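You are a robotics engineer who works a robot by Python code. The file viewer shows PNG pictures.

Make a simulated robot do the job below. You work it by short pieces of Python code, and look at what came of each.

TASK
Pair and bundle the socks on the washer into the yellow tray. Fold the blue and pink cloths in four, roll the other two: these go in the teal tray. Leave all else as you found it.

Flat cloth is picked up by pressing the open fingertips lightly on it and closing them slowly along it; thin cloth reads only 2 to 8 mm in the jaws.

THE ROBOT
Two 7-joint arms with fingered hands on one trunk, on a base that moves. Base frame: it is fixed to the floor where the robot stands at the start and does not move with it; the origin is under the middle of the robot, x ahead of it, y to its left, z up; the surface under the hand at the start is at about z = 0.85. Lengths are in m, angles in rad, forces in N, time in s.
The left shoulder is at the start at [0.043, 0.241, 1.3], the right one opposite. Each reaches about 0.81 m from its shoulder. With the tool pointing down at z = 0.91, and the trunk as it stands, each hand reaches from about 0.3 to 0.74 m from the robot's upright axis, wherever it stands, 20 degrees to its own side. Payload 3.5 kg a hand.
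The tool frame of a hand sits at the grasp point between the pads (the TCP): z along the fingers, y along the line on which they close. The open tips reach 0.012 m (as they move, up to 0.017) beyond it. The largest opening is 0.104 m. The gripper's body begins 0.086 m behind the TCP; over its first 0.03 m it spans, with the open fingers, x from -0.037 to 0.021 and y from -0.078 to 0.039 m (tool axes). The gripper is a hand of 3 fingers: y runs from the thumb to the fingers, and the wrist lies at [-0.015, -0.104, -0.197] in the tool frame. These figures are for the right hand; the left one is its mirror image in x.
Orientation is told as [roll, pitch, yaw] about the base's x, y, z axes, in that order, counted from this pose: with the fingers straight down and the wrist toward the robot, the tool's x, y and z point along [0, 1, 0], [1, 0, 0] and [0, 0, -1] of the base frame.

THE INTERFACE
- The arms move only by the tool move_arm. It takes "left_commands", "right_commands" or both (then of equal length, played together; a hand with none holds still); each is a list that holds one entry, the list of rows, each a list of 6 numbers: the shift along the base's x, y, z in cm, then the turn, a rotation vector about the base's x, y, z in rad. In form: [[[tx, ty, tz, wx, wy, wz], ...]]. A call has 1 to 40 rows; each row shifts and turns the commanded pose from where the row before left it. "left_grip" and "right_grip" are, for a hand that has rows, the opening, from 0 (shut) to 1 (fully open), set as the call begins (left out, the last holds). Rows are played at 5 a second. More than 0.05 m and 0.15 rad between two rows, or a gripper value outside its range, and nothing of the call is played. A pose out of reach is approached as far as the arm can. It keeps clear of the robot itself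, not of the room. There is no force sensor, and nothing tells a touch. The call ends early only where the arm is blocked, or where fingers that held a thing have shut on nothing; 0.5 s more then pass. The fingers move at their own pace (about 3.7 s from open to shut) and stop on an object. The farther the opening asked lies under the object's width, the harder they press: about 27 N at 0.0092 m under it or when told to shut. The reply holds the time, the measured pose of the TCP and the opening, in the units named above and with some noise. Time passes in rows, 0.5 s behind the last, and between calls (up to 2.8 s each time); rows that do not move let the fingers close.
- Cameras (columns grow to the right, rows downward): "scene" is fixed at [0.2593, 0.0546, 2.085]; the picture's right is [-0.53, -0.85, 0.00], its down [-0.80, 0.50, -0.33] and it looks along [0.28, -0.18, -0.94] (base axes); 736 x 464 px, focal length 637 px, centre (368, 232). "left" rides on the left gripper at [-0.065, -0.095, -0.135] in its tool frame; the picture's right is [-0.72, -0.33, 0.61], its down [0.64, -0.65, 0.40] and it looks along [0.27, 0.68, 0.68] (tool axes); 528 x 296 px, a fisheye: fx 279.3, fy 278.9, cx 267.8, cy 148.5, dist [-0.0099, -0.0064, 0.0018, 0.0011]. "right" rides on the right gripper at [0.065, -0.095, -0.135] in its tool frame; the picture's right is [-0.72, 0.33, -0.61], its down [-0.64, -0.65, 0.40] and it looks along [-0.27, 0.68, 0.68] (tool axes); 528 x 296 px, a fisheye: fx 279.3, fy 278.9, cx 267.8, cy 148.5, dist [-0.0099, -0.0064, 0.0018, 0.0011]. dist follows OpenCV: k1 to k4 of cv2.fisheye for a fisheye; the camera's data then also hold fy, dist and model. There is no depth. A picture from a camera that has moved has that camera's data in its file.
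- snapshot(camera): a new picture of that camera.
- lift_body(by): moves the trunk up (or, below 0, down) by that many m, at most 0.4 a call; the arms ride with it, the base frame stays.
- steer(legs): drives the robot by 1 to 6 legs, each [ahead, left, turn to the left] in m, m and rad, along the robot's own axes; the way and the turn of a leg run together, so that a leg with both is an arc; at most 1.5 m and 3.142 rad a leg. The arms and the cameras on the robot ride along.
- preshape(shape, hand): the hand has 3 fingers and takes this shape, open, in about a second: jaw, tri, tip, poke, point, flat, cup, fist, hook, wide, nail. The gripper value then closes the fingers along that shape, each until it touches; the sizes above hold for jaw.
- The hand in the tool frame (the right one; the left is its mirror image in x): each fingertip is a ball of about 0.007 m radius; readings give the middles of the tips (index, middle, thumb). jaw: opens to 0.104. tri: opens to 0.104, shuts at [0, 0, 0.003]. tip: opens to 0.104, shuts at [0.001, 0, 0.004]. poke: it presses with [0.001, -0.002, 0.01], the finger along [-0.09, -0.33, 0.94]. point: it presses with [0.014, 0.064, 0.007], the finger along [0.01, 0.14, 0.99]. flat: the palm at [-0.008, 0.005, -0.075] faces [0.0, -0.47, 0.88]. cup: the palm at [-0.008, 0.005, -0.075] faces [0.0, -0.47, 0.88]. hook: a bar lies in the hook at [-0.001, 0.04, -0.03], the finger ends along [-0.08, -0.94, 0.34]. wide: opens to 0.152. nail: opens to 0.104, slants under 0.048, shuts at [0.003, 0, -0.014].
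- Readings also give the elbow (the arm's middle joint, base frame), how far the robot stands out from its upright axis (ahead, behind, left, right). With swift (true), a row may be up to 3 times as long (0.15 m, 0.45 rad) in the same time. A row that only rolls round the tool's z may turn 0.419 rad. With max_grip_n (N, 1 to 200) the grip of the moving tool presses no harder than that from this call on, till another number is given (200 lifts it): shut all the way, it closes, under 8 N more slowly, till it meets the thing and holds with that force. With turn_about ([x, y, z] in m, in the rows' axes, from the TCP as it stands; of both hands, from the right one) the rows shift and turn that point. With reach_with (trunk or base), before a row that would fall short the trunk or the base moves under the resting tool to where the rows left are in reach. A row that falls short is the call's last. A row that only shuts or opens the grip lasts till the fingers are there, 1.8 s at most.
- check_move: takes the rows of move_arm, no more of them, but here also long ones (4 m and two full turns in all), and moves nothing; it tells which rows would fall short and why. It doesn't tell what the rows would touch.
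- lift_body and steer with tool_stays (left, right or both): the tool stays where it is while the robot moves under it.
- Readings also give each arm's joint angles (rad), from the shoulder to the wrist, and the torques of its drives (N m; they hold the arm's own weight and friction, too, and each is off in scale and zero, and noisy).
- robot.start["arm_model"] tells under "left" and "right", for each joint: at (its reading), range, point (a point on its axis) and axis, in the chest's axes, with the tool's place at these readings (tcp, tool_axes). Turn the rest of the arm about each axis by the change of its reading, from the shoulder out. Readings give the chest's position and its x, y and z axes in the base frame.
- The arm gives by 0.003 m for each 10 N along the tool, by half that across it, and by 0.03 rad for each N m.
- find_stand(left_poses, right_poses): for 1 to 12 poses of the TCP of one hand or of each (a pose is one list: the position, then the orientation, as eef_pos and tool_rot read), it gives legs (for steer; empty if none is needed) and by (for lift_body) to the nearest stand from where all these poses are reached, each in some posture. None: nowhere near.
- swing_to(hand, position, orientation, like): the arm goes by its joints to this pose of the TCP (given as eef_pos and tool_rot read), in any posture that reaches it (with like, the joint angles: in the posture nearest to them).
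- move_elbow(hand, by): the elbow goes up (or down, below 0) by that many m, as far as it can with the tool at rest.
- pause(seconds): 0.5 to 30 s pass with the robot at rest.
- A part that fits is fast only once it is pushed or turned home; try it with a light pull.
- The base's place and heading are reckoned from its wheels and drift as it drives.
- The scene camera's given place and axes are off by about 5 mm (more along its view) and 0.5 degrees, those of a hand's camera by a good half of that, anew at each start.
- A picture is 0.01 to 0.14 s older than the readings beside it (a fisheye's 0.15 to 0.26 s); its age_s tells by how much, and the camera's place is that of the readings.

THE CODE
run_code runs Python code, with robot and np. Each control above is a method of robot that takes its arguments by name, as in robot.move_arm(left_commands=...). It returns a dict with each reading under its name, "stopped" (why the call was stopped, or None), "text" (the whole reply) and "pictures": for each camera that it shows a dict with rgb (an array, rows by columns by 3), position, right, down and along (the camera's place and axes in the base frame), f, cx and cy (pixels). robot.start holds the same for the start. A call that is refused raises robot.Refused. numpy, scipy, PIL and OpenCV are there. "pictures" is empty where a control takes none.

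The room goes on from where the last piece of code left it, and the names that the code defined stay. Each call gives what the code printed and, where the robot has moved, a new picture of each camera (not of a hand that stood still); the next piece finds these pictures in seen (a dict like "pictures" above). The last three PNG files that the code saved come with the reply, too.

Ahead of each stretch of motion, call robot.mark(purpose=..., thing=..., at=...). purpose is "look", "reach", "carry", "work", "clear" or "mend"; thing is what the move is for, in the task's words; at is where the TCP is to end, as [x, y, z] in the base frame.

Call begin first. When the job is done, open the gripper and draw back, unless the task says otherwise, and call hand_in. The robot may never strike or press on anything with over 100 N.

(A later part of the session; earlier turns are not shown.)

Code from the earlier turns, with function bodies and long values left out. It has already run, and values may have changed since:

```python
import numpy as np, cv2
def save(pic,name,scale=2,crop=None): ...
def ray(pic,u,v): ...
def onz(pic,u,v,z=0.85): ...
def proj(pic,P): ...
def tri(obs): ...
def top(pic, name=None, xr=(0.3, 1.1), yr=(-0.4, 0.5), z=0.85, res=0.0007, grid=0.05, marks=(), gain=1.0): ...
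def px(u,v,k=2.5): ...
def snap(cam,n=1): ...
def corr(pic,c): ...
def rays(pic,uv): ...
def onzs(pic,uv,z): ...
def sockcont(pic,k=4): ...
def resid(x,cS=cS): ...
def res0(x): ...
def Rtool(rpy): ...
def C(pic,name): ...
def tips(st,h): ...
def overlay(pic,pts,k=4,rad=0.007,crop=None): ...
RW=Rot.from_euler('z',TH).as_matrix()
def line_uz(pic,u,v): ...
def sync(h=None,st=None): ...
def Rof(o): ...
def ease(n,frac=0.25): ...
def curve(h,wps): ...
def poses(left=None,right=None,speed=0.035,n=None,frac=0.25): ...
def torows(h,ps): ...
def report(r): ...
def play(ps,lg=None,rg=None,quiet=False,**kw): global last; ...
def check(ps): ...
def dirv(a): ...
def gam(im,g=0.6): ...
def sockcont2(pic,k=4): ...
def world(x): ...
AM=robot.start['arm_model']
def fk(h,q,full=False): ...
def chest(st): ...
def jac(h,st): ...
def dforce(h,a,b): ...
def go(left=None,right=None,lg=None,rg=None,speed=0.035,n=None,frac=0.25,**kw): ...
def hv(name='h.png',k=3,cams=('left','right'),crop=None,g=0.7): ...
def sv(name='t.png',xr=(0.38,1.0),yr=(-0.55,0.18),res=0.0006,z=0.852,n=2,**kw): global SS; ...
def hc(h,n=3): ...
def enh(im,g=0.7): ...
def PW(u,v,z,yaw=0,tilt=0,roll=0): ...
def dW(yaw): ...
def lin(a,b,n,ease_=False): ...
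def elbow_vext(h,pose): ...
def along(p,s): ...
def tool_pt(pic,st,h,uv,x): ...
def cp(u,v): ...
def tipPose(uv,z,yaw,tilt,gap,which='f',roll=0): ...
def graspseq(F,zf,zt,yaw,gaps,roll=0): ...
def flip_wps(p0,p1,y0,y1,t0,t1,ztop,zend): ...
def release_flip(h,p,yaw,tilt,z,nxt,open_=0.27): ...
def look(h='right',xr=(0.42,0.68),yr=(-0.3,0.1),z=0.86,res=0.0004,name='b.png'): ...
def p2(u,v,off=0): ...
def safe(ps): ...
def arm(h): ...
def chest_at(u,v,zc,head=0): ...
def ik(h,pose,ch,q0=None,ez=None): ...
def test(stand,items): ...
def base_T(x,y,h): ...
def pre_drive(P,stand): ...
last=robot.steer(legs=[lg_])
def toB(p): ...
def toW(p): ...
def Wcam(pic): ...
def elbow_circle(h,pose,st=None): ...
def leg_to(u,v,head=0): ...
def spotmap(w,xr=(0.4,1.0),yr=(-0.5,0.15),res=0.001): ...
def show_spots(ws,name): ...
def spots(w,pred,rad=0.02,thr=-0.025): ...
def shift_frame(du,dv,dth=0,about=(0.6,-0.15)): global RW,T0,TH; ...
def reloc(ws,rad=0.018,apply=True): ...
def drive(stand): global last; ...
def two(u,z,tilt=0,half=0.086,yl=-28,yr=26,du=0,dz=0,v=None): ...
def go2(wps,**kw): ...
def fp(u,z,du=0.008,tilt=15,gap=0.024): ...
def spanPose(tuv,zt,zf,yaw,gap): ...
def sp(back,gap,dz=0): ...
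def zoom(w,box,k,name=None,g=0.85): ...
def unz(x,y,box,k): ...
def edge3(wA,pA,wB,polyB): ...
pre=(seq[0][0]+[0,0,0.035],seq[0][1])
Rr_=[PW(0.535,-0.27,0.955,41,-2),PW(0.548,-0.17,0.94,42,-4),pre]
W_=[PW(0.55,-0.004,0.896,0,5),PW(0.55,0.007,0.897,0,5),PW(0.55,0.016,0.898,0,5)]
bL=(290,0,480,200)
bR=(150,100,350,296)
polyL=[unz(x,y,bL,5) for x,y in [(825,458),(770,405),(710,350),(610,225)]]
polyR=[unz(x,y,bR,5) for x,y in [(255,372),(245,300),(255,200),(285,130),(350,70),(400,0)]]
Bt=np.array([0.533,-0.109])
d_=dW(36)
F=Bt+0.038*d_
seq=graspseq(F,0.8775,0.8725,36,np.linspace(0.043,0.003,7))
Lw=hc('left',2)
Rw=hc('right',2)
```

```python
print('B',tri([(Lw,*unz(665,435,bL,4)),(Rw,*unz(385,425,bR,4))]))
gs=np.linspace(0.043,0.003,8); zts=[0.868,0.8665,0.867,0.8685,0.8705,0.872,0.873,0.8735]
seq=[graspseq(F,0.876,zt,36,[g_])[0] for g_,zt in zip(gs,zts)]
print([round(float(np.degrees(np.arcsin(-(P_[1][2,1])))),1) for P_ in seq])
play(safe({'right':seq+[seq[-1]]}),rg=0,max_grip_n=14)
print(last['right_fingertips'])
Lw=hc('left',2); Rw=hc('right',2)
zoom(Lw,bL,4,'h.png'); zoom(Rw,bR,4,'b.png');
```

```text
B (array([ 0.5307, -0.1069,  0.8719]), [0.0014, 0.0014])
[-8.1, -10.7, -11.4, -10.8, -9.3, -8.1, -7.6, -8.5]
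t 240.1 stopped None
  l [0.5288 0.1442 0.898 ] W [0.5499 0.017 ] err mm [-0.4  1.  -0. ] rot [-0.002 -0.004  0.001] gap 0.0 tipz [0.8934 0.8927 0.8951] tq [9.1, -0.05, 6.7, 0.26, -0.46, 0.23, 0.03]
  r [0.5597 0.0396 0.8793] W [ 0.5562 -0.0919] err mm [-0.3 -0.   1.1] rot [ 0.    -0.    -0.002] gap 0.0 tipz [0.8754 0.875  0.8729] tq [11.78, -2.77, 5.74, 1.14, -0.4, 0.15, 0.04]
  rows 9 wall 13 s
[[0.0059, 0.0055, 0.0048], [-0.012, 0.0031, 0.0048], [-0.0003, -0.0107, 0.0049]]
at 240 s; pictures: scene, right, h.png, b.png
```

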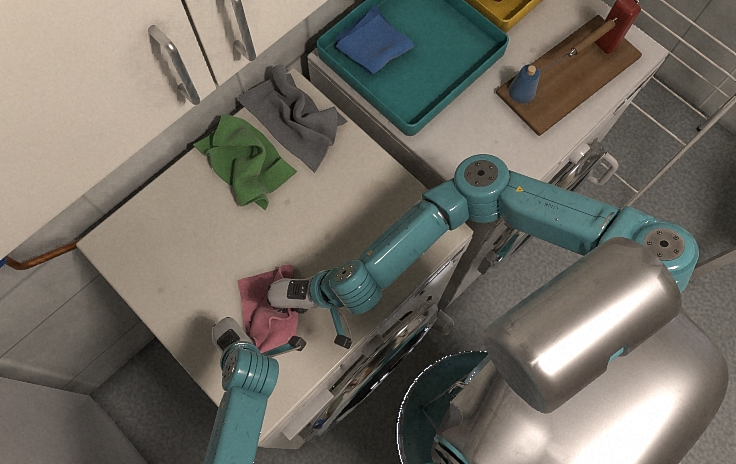

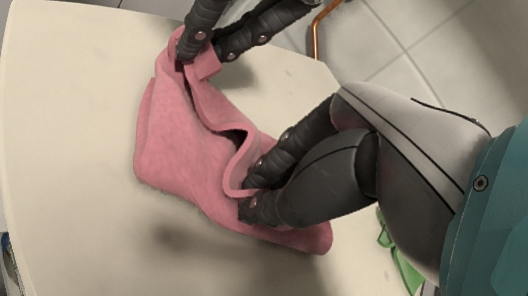

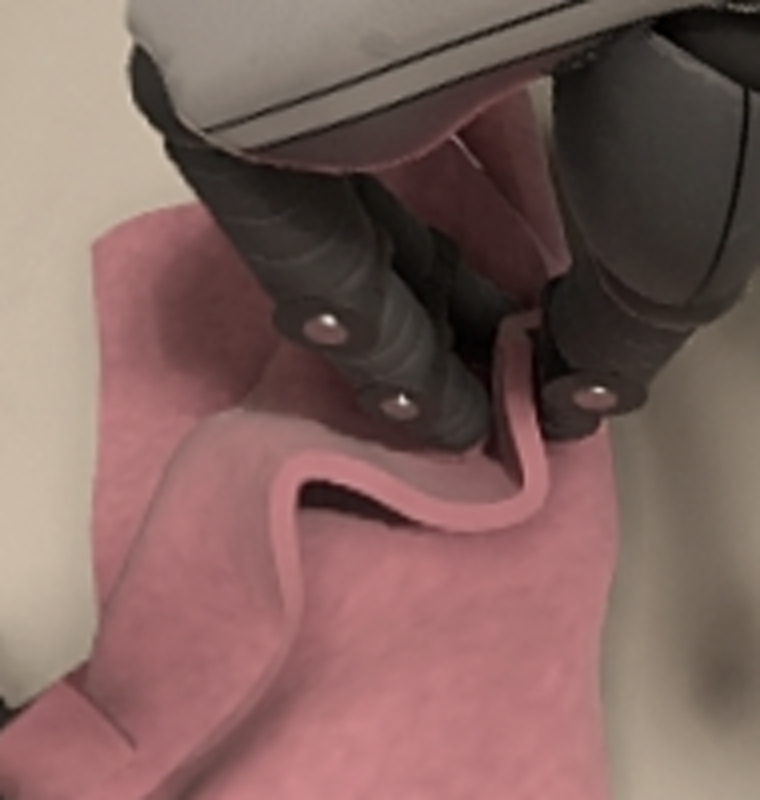

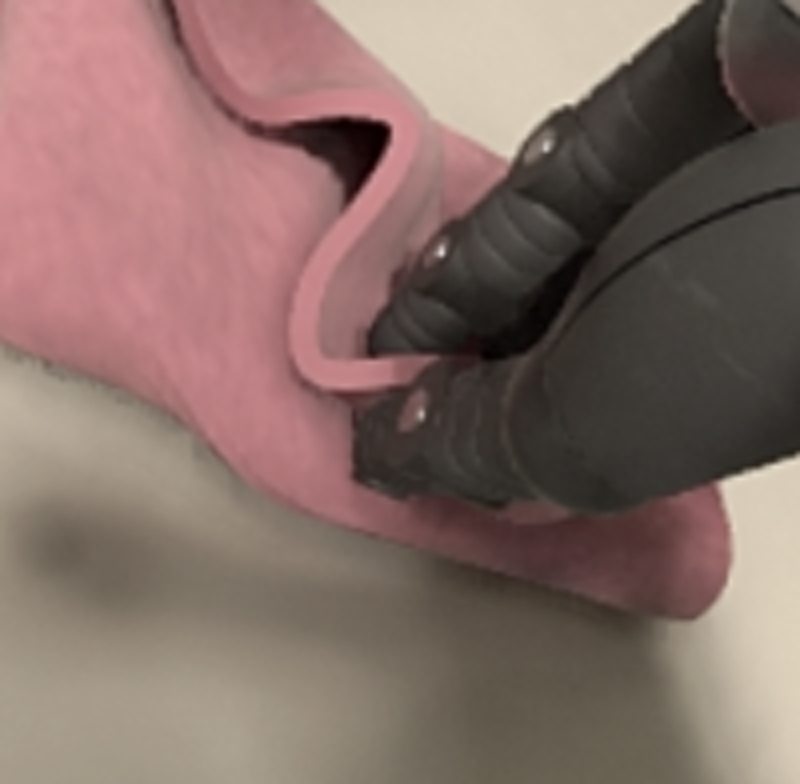

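```python
wp=[(PW(0.555,0.012,0.95,-4,0),PW(0.558,-0.118,0.945,36,-4)),
    (PW(0.58,-0.05,1.06,-12,0),PW(0.58,-0.192,1.06,33,0)),
    (PW(0.64,-0.17,1.125,-18,0),PW(0.64,-0.315,1.125,30,0)),
    (PW(0.675,-0.245,1.115,-20,0),PW(0.675,-0.392,1.115,28,0))]
robot.mark(purpose='work',thing='pink cloth',at=[float(x) for x in wp[-1][1][0]])
go2(wp,speed=0.032)
print(last['left_fingertips'],last['right_fingertips'])
hv('h.png',2)
```

```text
t 244.3 stopped None
  l [ 0.7093 -0.0835  1.1159] W [ 0.674  -0.2457] err mm [-0.8 -0.9  0.9] rot [0.    0.002 0.001] gap 0.0 tipz [1.1102 1.111  1.1115] tq [14.63, 1.69, 5.69, -2.34, -0.85, -0.08, -0.04]
  r [ 0.7426 -0.2263  1.116 ] W [ 0.6741 -0.3923] err mm [-0.8 -0.5  1. ] rot [ 0.002  0.002 -0.   ] gap 0.0 tipz [1.1115 1.111  1.112 ] tq [14.0, 1.72, 5.52, -1.17, -0.65, -0.11, -0.11]
  rows 18 wall 18 s
[[-0.005, 0.0057, 0.0057], [0.01, 0.0044, 0.0049], [-0.0027, -0.0124, 0.0044]] [[0.0064, 0.0049, 0.0045], [-0.0107, 0.0022, 0.005], [-0.0013, -0.0091, 0.004]]
at 244 s; pictures: scene, right, left, h.png
```

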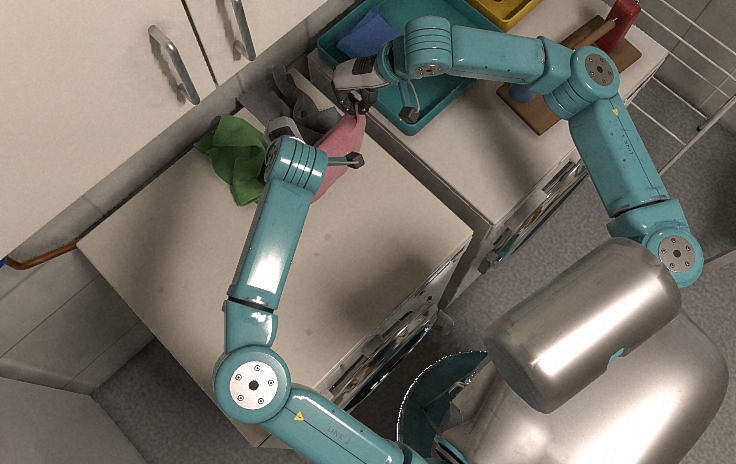

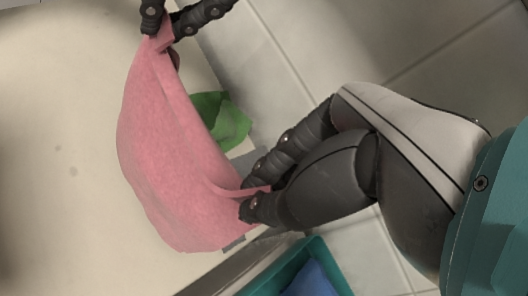

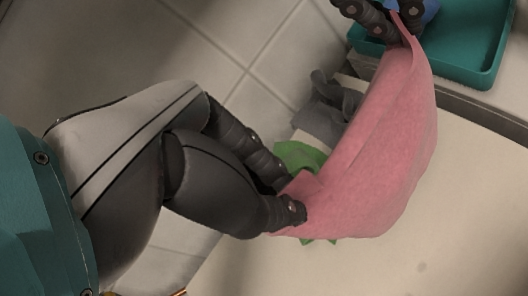

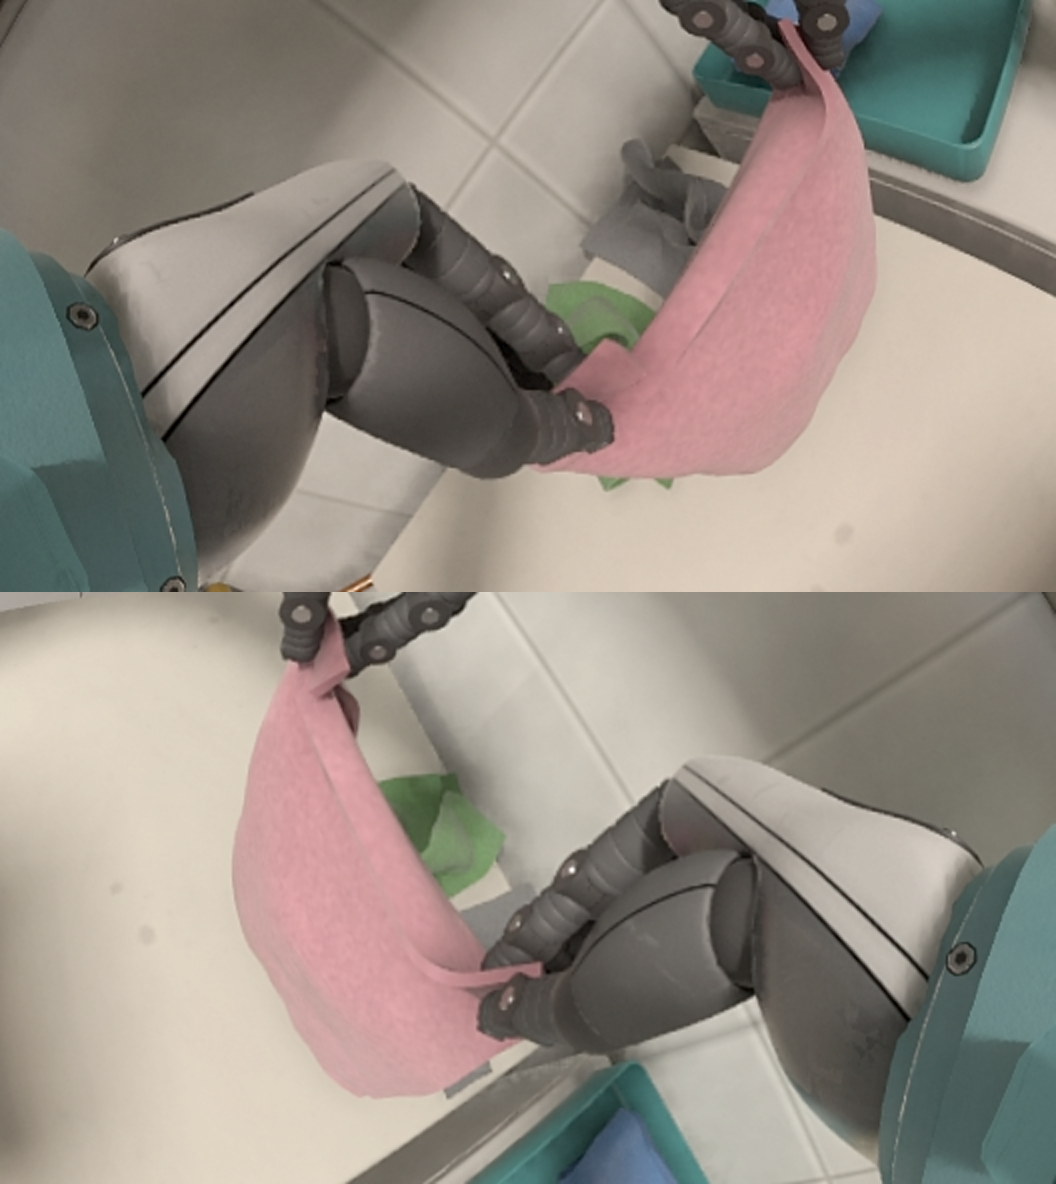

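```python
def two2(u,z,tilt=0,vl=-0.245,vr=-0.392,yl=-20,yr=28,dul=0,dzl=0): return PW(u+dul,vl,z+dzl,yl,tilt),PW(u,vr,z,yr,tilt)
wp=[two2(0.665,1.075),two2(0.605,1.005),two2(0.535,0.935),two2(0.478,0.880,yl=-14)]
robot.mark(purpose='work',thing='pink cloth',at=[float(x) for x in wp[-1][1][0]])
go2(wp,speed=0.026)
sv('t.png',xr=(0.40,0.85),yr=(-0.52,-0.1),res=0.0005,z=0.855,grid=0.02)
hv('h.png',2)
```

```text
t 247.8 stopped None
  l [ 0.5189 -0.128   0.8813] W [ 0.4785 -0.2458] err mm [ 0.7 -0.7  1.3] rot [-0.003 -0.007 -0.001] gap 0.0 tipz [0.8757 0.8764 0.8778] tq [11.22, 0.38, 5.06, 0.1, -0.4, -0.67, -0.05]
  r [ 0.5513 -0.2708  0.8809] W [ 0.4777 -0.3923] err mm [-0.3 -0.3  0.9] rot [ 0.002  0.001 -0.001] gap 0.0 tipz [0.8764 0.8759 0.8769] tq [8.48, 2.77, 4.93, 0.81, -0.49, -0.42, -0.09]
  rows 15 wall 14 s
at 248 s; pictures: scene, right, left, t.png, h.png
```

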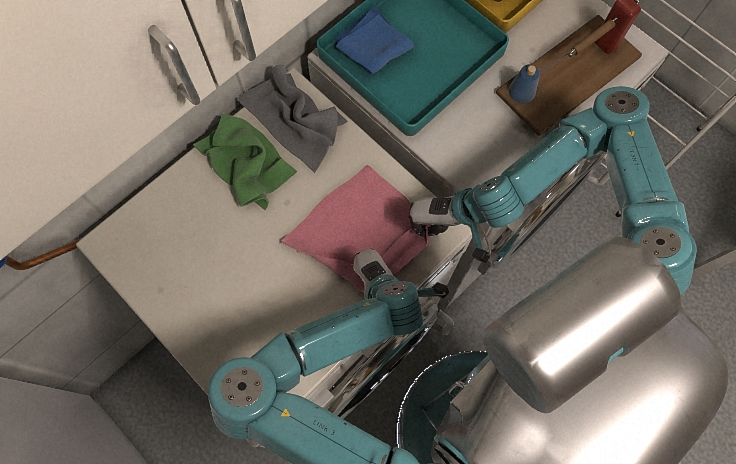

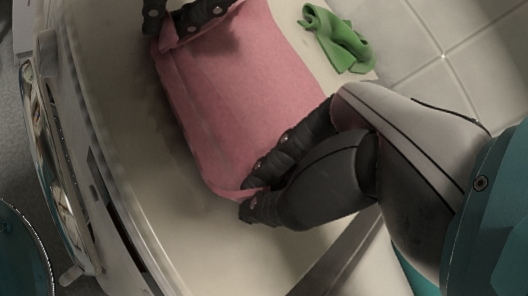

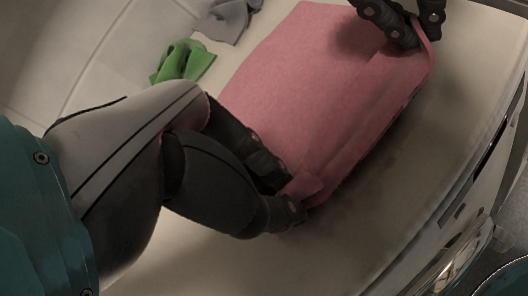

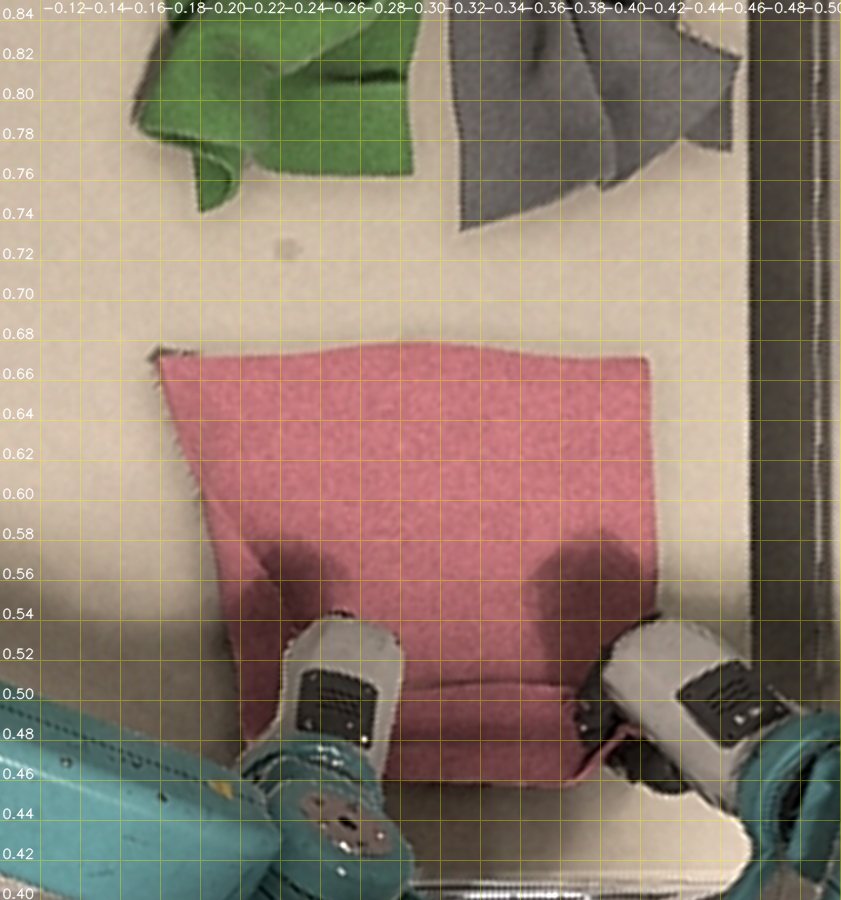

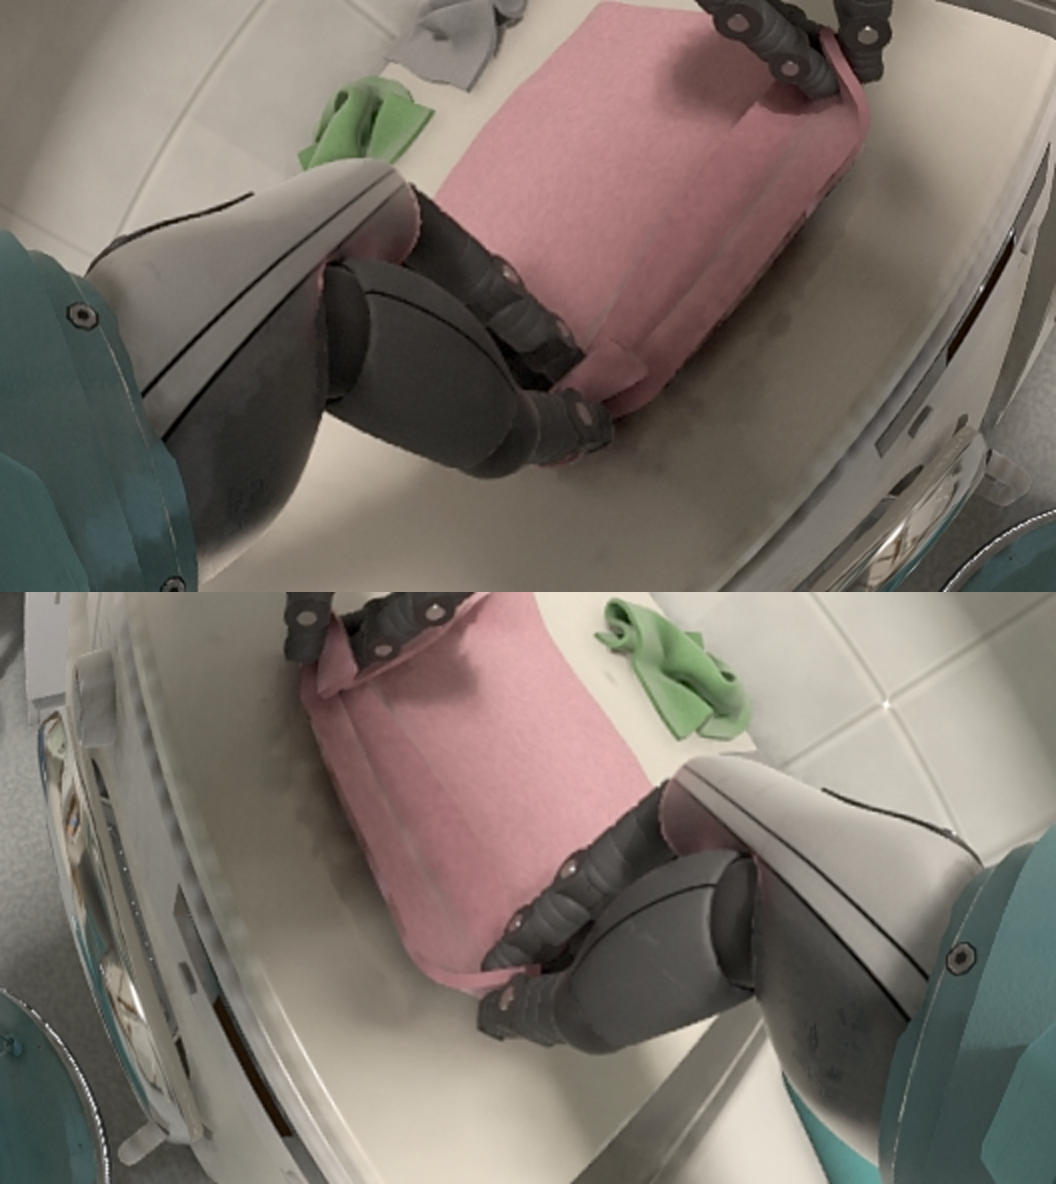

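```python
Fp=toW(tips(last,'left'))[:2].mean(0); print(Fp)
gs=np.linspace(0.008,0.043,6)
ps=[tipPose((Fp[0]-0.002*i,Fp[1]),0.873,-14,-2,g_) for i,g_ in enumerate(gs)]
up_=(ps[-1][0]+[0,0,0.035],ps[-1][1])
ps+=lin(ps[-1],up_,3,True)
robot.mark(purpose='clear',thing='pink cloth',at=[float(x) for x in up_[0]])
play(safe({'left':ps}),lg=0.415)
sv('t.png',xr=(0.40,0.72),yr=(-0.46,-0.1),res=0.0004,z=0.855,grid=0.02)
hv('h.png',2)
```

```text
[ 0.484  -0.2447  0.876 ]
t 250.4 stopped None
  l [ 0.4849 -0.1259  0.9116] W [ 0.4459 -0.2361] err mm [-0.8  1.5  1.1] rot [-0.004 -0.    -0.004] gap 0.044 tipz [0.9083 0.9086 0.9073] tq [10.48, 0.01, 5.61, 0.32, -0.7, -0.19, 0.06]
  r [ 0.5508 -0.2706  0.881 ] W [ 0.4772 -0.392 ] err mm [-0.8 -0.1  1. ] rot [ 0.  0. -0.] gap 0.0 tipz [0.8765 0.876  0.877 ] tq [8.33, 1.54, 5.28, 1.28, -0.41, 0.16, 0.04]
  rows 9 wall 10 s
at 250 s; pictures: scene, left, t.png, h.png
```

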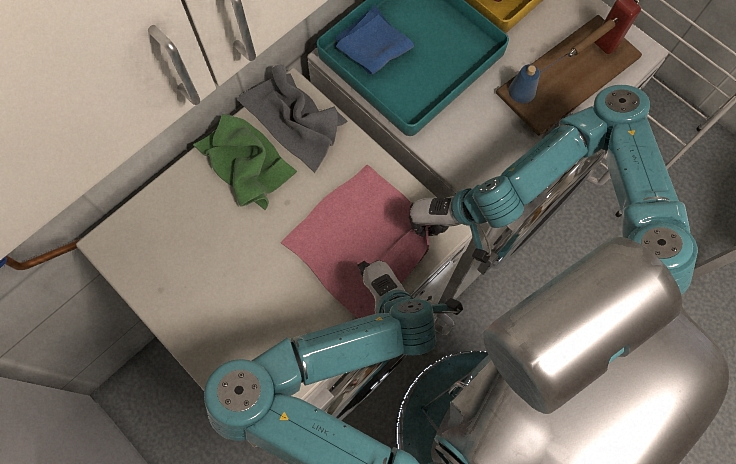

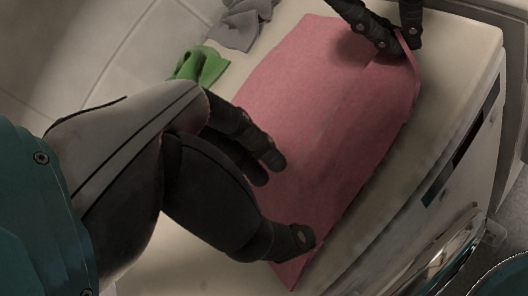

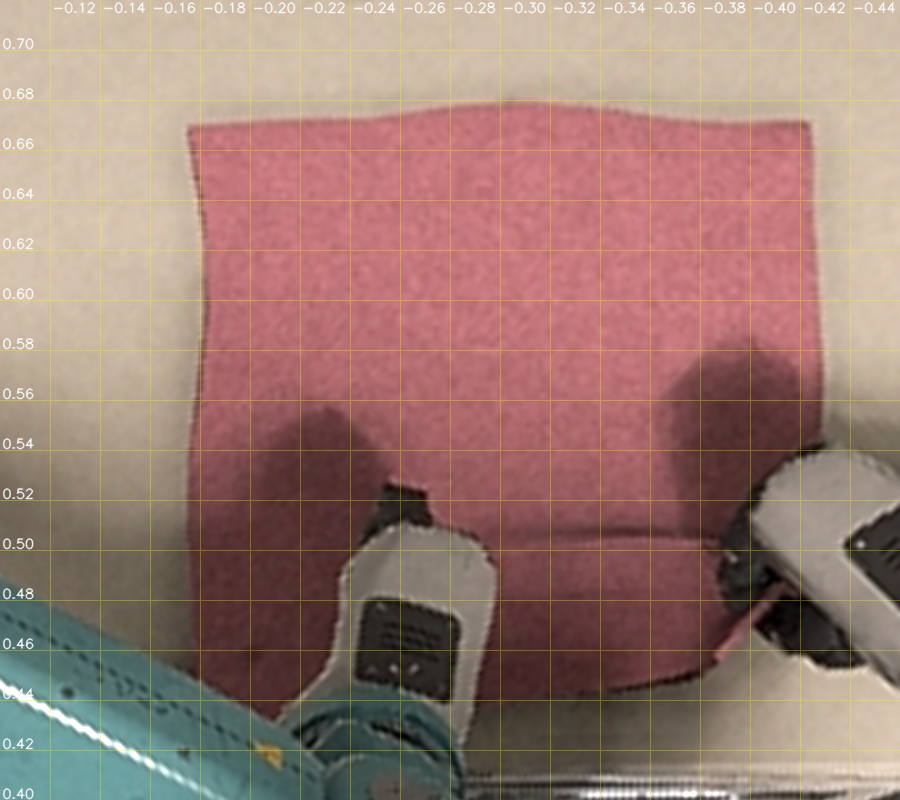

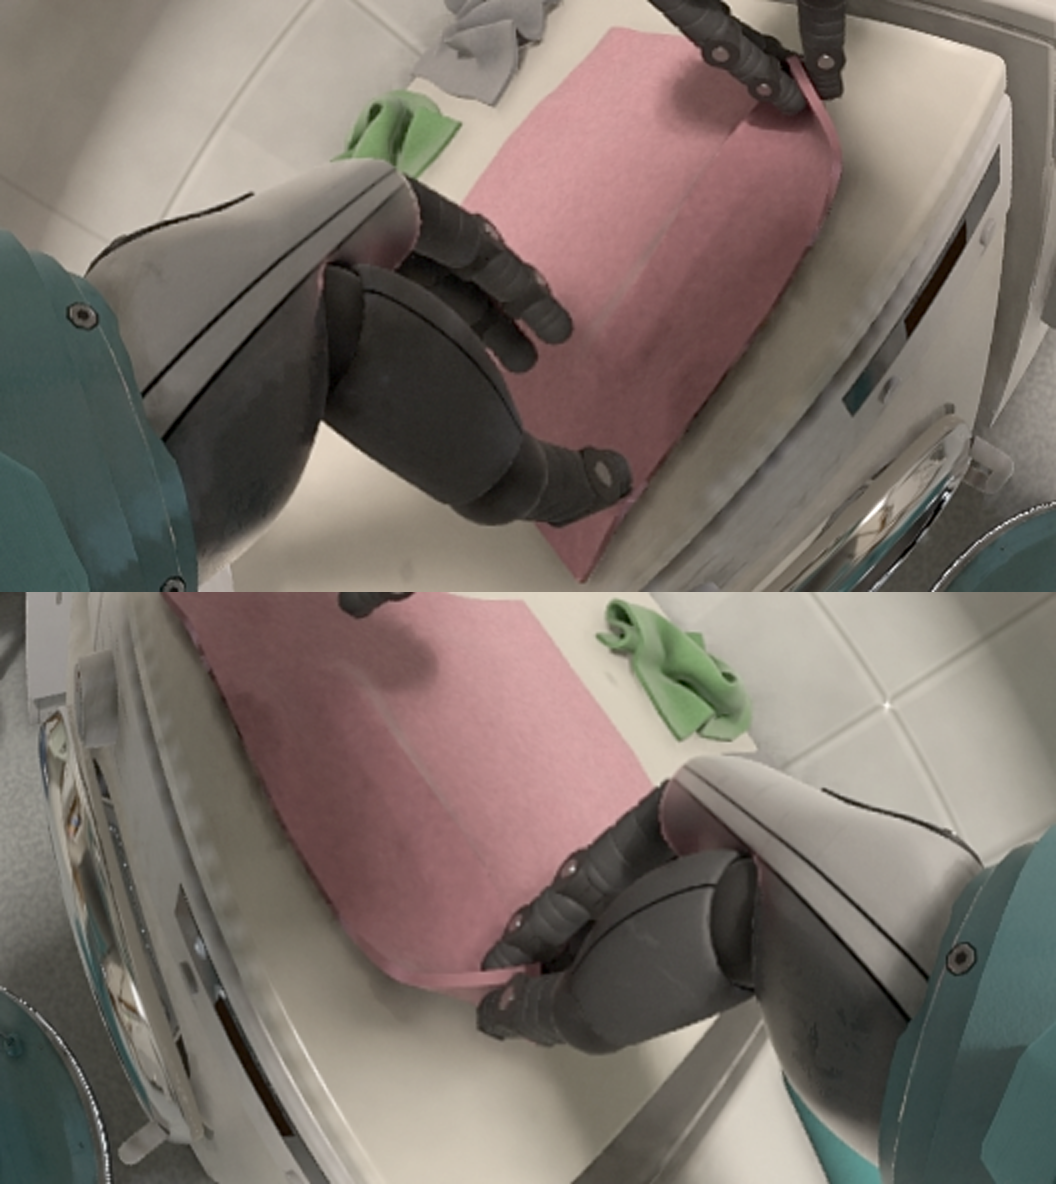

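```python
Lw=look('left',xr=(0.38,0.56),yr=(-0.32,-0.12),z=0.853,res=0.00025)
bL=(230,200,380,296); zoom(Lw,bL,7,'h.png',g=0.55)
print(onz(Lw,291.5,290.5,0.853))
```

```text
[ 0.4203 -0.1774  0.853 ]
at 250 s; pictures: b.png, h.png
```

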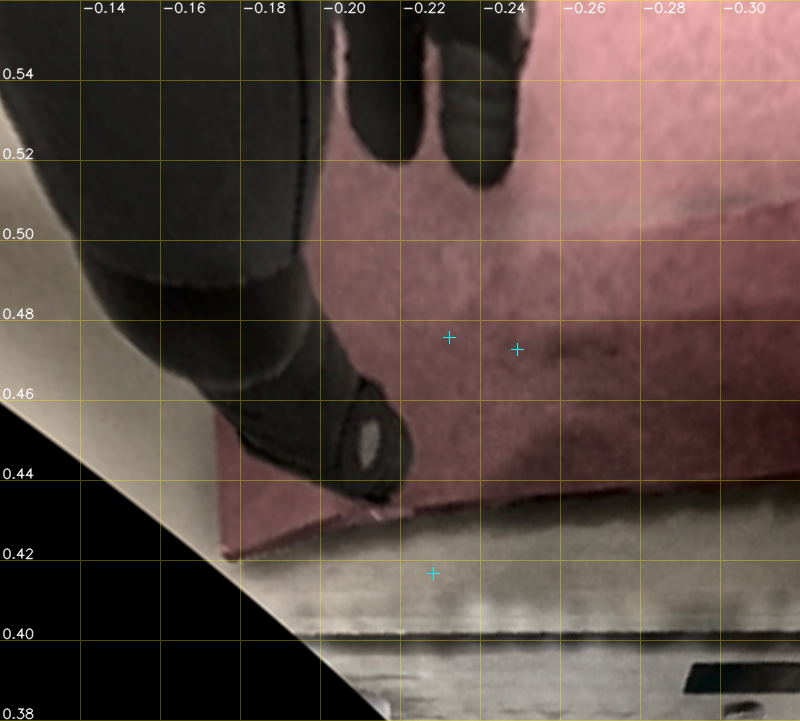

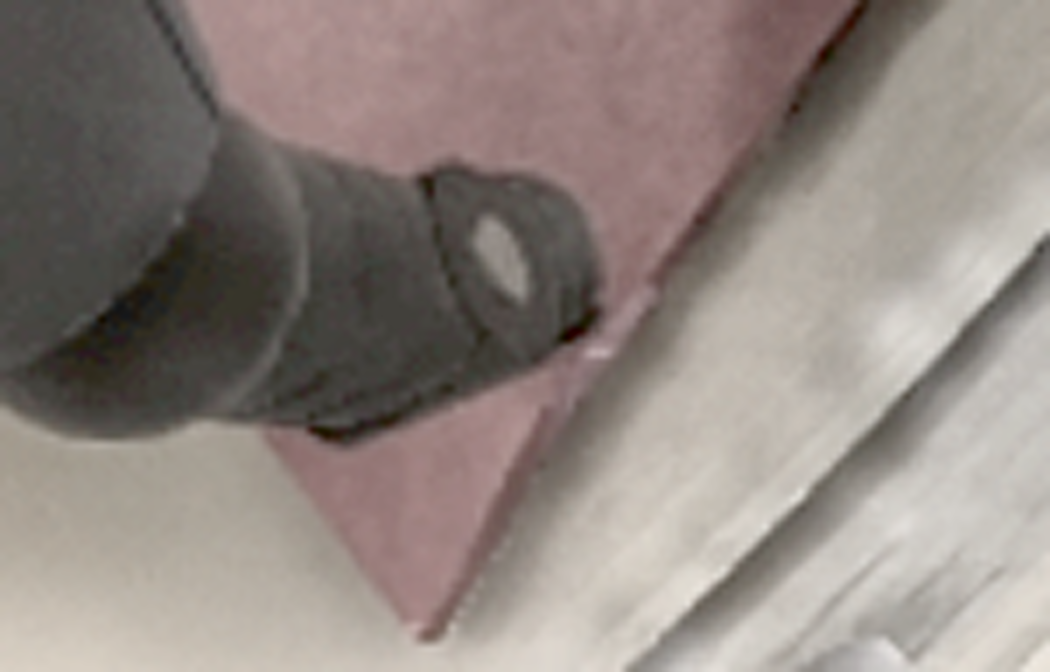

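```python
At=np.array([0.420,-0.176]); d_=dW(-42)
F=At+0.045*d_
seq=graspseq(F,0.8598,0.8572,-42,np.linspace(0.043,0.003,7))
robot.mark(purpose='reach',thing='pink cloth',at=[float(x) for x in seq[-1][0]])
go([(seq[0][0]+[0,0,0.022],seq[0][1]),seq[0]],None,speed=0.022)
play(safe({'left':seq[1:]+[seq[-1]]*2}),lg=0,max_grip_n=14)
print(last['left_fingertips'])
hv('h.png',2)
```

```text
Traceback (most recent call last):
  File "code96", line 5, in <module>
    go([(seq[0][0]+[0,0,0.022],seq[0][1]),seq[0]],None,speed=0.022)
    ~~^^^^^^^^^^^^^^^^^^^^^^^^^^^^^^^^^^^^^^^^^^^^^^^^^^^^^^^^^^^^^
  File "code11", line 26, in go
    return play(safe(poses(left,right,speed,n,frac)),lg,rg,**kw)
                ~~~~^^^^^^^^^^^^^^^^^^^^^^^^^^^^^^^^
  File "code43", line 4, in safe
    if 'short' in t or 'would' in t: raise RuntimeError(t)
                                     ^^^^^^^^^^^^^^^^^^^^^
RuntimeError: left hand would fall short: row 3, 4, 5 (row 3: joint 4 at its end (1 is at the shoulder); short by 0.005 m and 0.035 rad; another posture of the arm reaches the last pose; with reach_with the robot looks for a place from which the rows are in reach)
left fingertips at the last pose, as now bent (base frame): [[0.482, -0.099, 0.86], [0.49, -0.084, 0.86], [0.434, -0.065, 0.858]]
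at 250 s; pictures: scene
```

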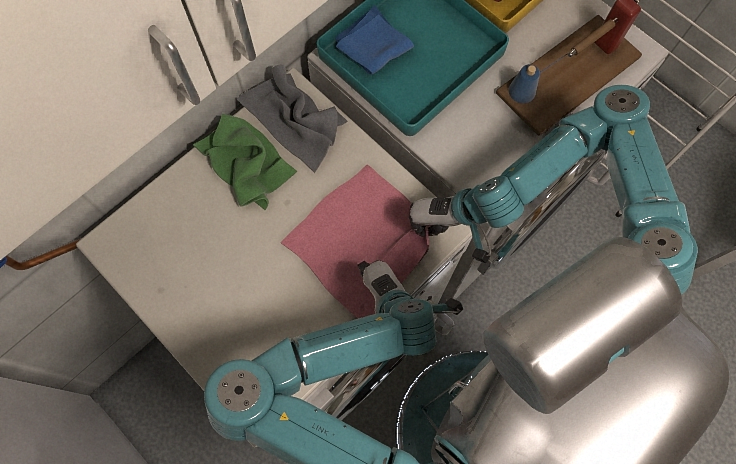

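```python
print(last['left_joint angles'],AM['left']['range'][3])
for yw,rl in [(-42,0),(-30,0),(-42,6),(-42,-6),(-30,6),(-30,-6),(-20,0)]:
    d_=dW(yw); F=At+0.045*dW(-42 if yw<-35 else -36)
    sq=graspseq(F,0.8598,0.8572,yw,np.linspace(0.043,0.003,7),roll=rl)
    t_=check(poses([(sq[0][0]+[0,0,0.022],sq[0][1]),sq[0]],None,0.022))
    print(yw,rl,t_[:150].split('\n')[0], (sq[0][1]@np.array([0.015,-0.104,-0.197])).round(3))
```

```text
[1.792, 0.443, -1.855, 2.447, 0.737, -1.532, 1.855] [0.03491, 2.51327]
-42 0 left hand would fall short: row 3, 4, 5 (row 3: joint 4 at its end (1 is at the shoulder); short by 0.005 m and 0.035 rad; another posture of the arm  [-0.092  0.068  0.192]
-30 0 left hand would fall short: row 2, 3 (row 2: joint 4 at its end (1 is at the shoulder); short by 0.01 m and 0.035 rad; the last pose is in reach with  [-0.104  0.047  0.192]
-42 6 left hand would fall short: row 3, 4, 5, 7 (row 3: joint 4 at its end (1 is at the shoulder); short by 0.005 m and 0.035 rad; the last pose is in reac [-0.102  0.05   0.193]
-42 -6 left hand would fall short: row 3, 4 (row 3: joint 4 at its end (1 is at the shoulder); short by 0.005 m and 0.035 rad; another posture of the arm rea [-0.082  0.086  0.189]
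-30 6 left hand would fall short: row 2, 3, 4 (row 2: joint 4 at its end (1 is at the shoulder); short by 0.008 m and 0.035 rad; the last pose is in reach w [-0.11   0.027  0.193]
-30 -6 left hand would fall short: row 2, 3, 4 (row 2: joint 4 at its end (1 is at the shoulder); short by 0.006 m and 0.017 rad; another posture of the arm  [-0.098  0.067  0.189]
-20 0 left hand would fall short: row 2, 3 (row 2: joint 4 at its end (1 is at the shoulder); short by 0.016 m and 0.017 rad; the last pose is in reach with [-0.11   0.028  0.192]
at 250 s; pictures: scene
```

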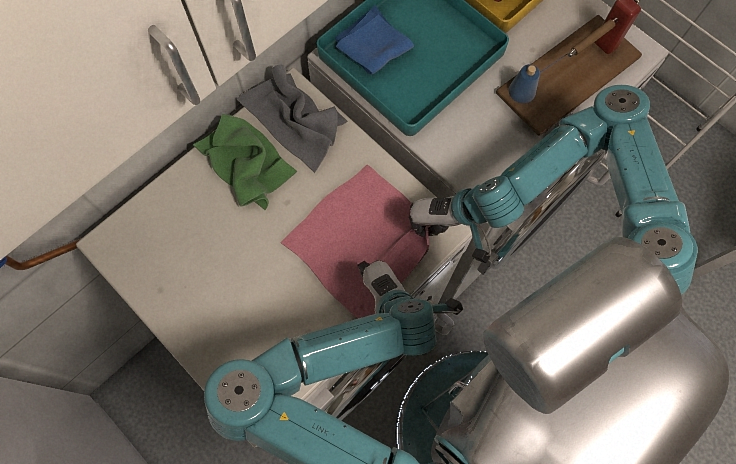

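```python
d_=dW(-42); F=At+0.045*d_
seq=graspseq(F,0.8598,0.8572,-42,np.linspace(0.043,0.003,7))
mid=tipPose(F+0.002*d_,0.879,-38,7,0.043)
robot.mark(purpose='reach',thing='pink cloth',at=[float(x) for x in seq[-1][0]])
go([mid,seq[0]],None,speed=0.022)
play(safe({'left':seq[1:]+[seq[-1]]*2}),lg=0,max_grip_n=14)
print(last['left_fingertips'])
hv('h.png',2)
```

```text
t 252.8 stopped None
  l [ 0.4601 -0.0798  0.8635] W [ 0.4322 -0.1856] err mm [-0.3  1.4  1.5] rot [-0.003  0.002 -0.002] gap 0.044 tipz [0.8605 0.8612 0.8589] tq [8.56, 0.3, 4.71, 1.66, -0.41, 0.21, 0.02]
  r [ 0.5506 -0.2705  0.8811] W [ 0.4771 -0.3918] err mm [-1.  -0.   1.1] rot [ 0.002  0.001 -0.   ] gap 0.0 tipz [0.8766 0.8761 0.8771] tq [8.66, 1.28, 5.14, 1.15, -0.45, 0.17, 0.03]
  rows 11 wall 7 s
t 254.9 stopped None
  l [ 0.4766 -0.0899  0.8653] W [ 0.4459 -0.1991] err mm [-1.1  0.8  3.3] rot [-0.003  0.005 -0.002] gap 0.0 tipz [0.8606 0.8609 0.8579] tq [7.55, 0.53, 3.21, 0.73, -0.12, -0.13, -0.02]
  r [ 0.5505 -0.2707  0.8811] W [ 0.4769 -0.392 ] err mm [-1.1 -0.2  1.1] rot [ 0.002  0.001 -0.001] gap 0.0 tipz [0.8766 0.8761 0.8771] tq [8.69, 1.36, 5.06, 1.19, -0.45, 0.15, 0.01]
  rows 8 wall 8 s
[[-0.0069, 0.0047, 0.0055], [0.0107, 0.0029, 0.0048], [0.0006, -0.011, 0.0058]]
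at 255 s; pictures: scene, left, h.png
```

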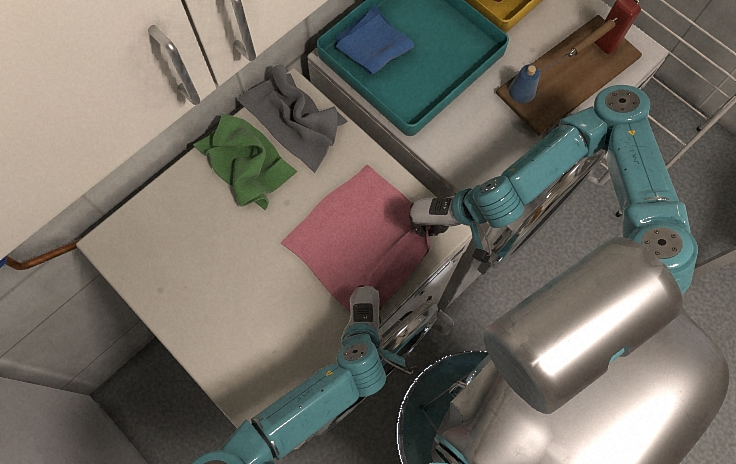

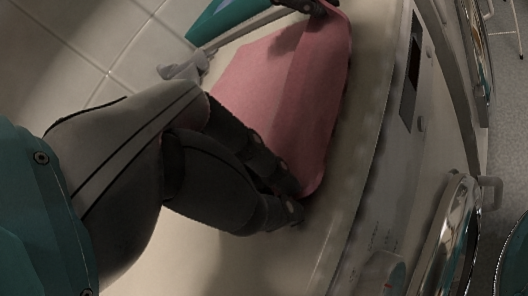

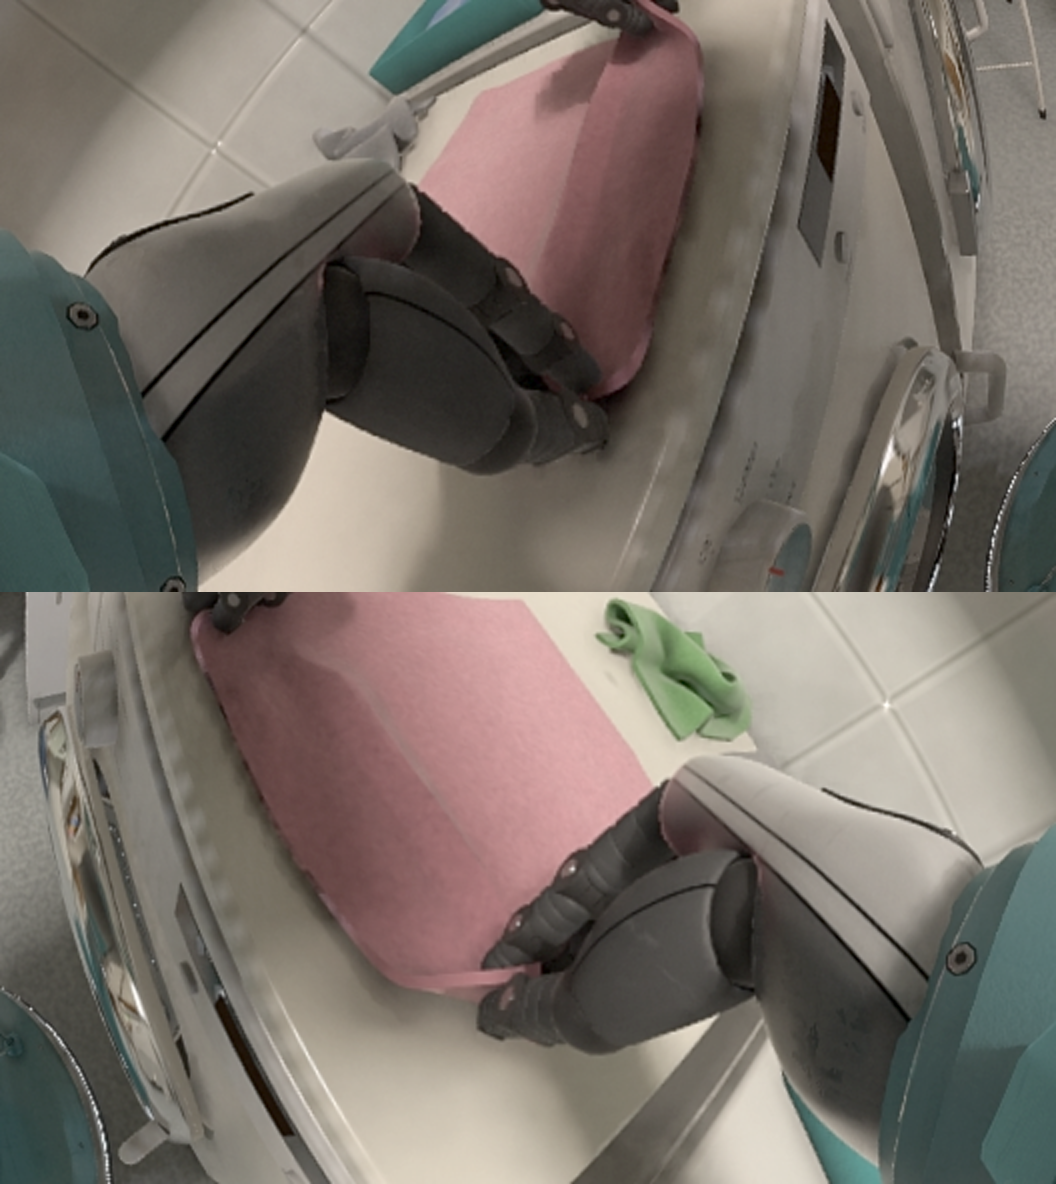

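```python
def pair(u,z,tilt,yl,yr,vl=-0.200,vr=-0.398,dur=0.0): return PW(u,vl,z,yl,tilt),PW(u+dur,vr,z,yr,tilt)
wp=[pair(0.468,0.905,5,-34,24,vr=-0.395,dur=0.012),pair(0.515,0.938,12,-22,17),pair(0.57,0.940,20,-12,9),pair(0.618,0.914,27,-4,3),pair(0.640,0.888,30,0,0)]
robot.mark(purpose='work',thing='pink cloth',at=[float(x) for x in wp[-1][1][0]])
go2(wp,speed=0.022)
print(last['left_fingertips'],last['right_fingertips'])
sv('t.png',xr=(0.45,0.77),yr=(-0.48,-0.12),res=0.0004,z=0.855,grid=0.02)
hv('h.png',2)
```

```text
t 258.8 stopped None
  l [ 0.666  -0.0459  0.888 ] W [ 0.6404 -0.1992] err mm [ 0.2  0.8 -0. ] rot [-0.002 -0.    -0.001] gap 0.0 tipz [0.8809 0.888  0.8883] tq [16.79, 0.3, 5.79, -1.08, -0.14, 0.14, 0.06]
  r [ 0.71   -0.2398  0.8887] W [ 0.6393 -0.3981] err mm [-0.7 -0.2  0.7] rot [ 0.    -0.002 -0.006] gap 0.0 tipz [0.8833 0.8833 0.8898] tq [14.6, -0.03, 5.25, 0.85, -0.15, -0.03, 0.04]
  rows 17 wall 13 s
[[-0.0069, 0.0047, 0.0055], [0.0118, -0.0028, 0.0016], [0.0015, -0.0079, 0.0042]] [[0.0061, 0.0038, 0.004], [-0.0107, 0.0022, 0.005], [-0.0013, -0.0091, 0.004]]
at 259 s; pictures: scene, right, left, t.png, h.png
```

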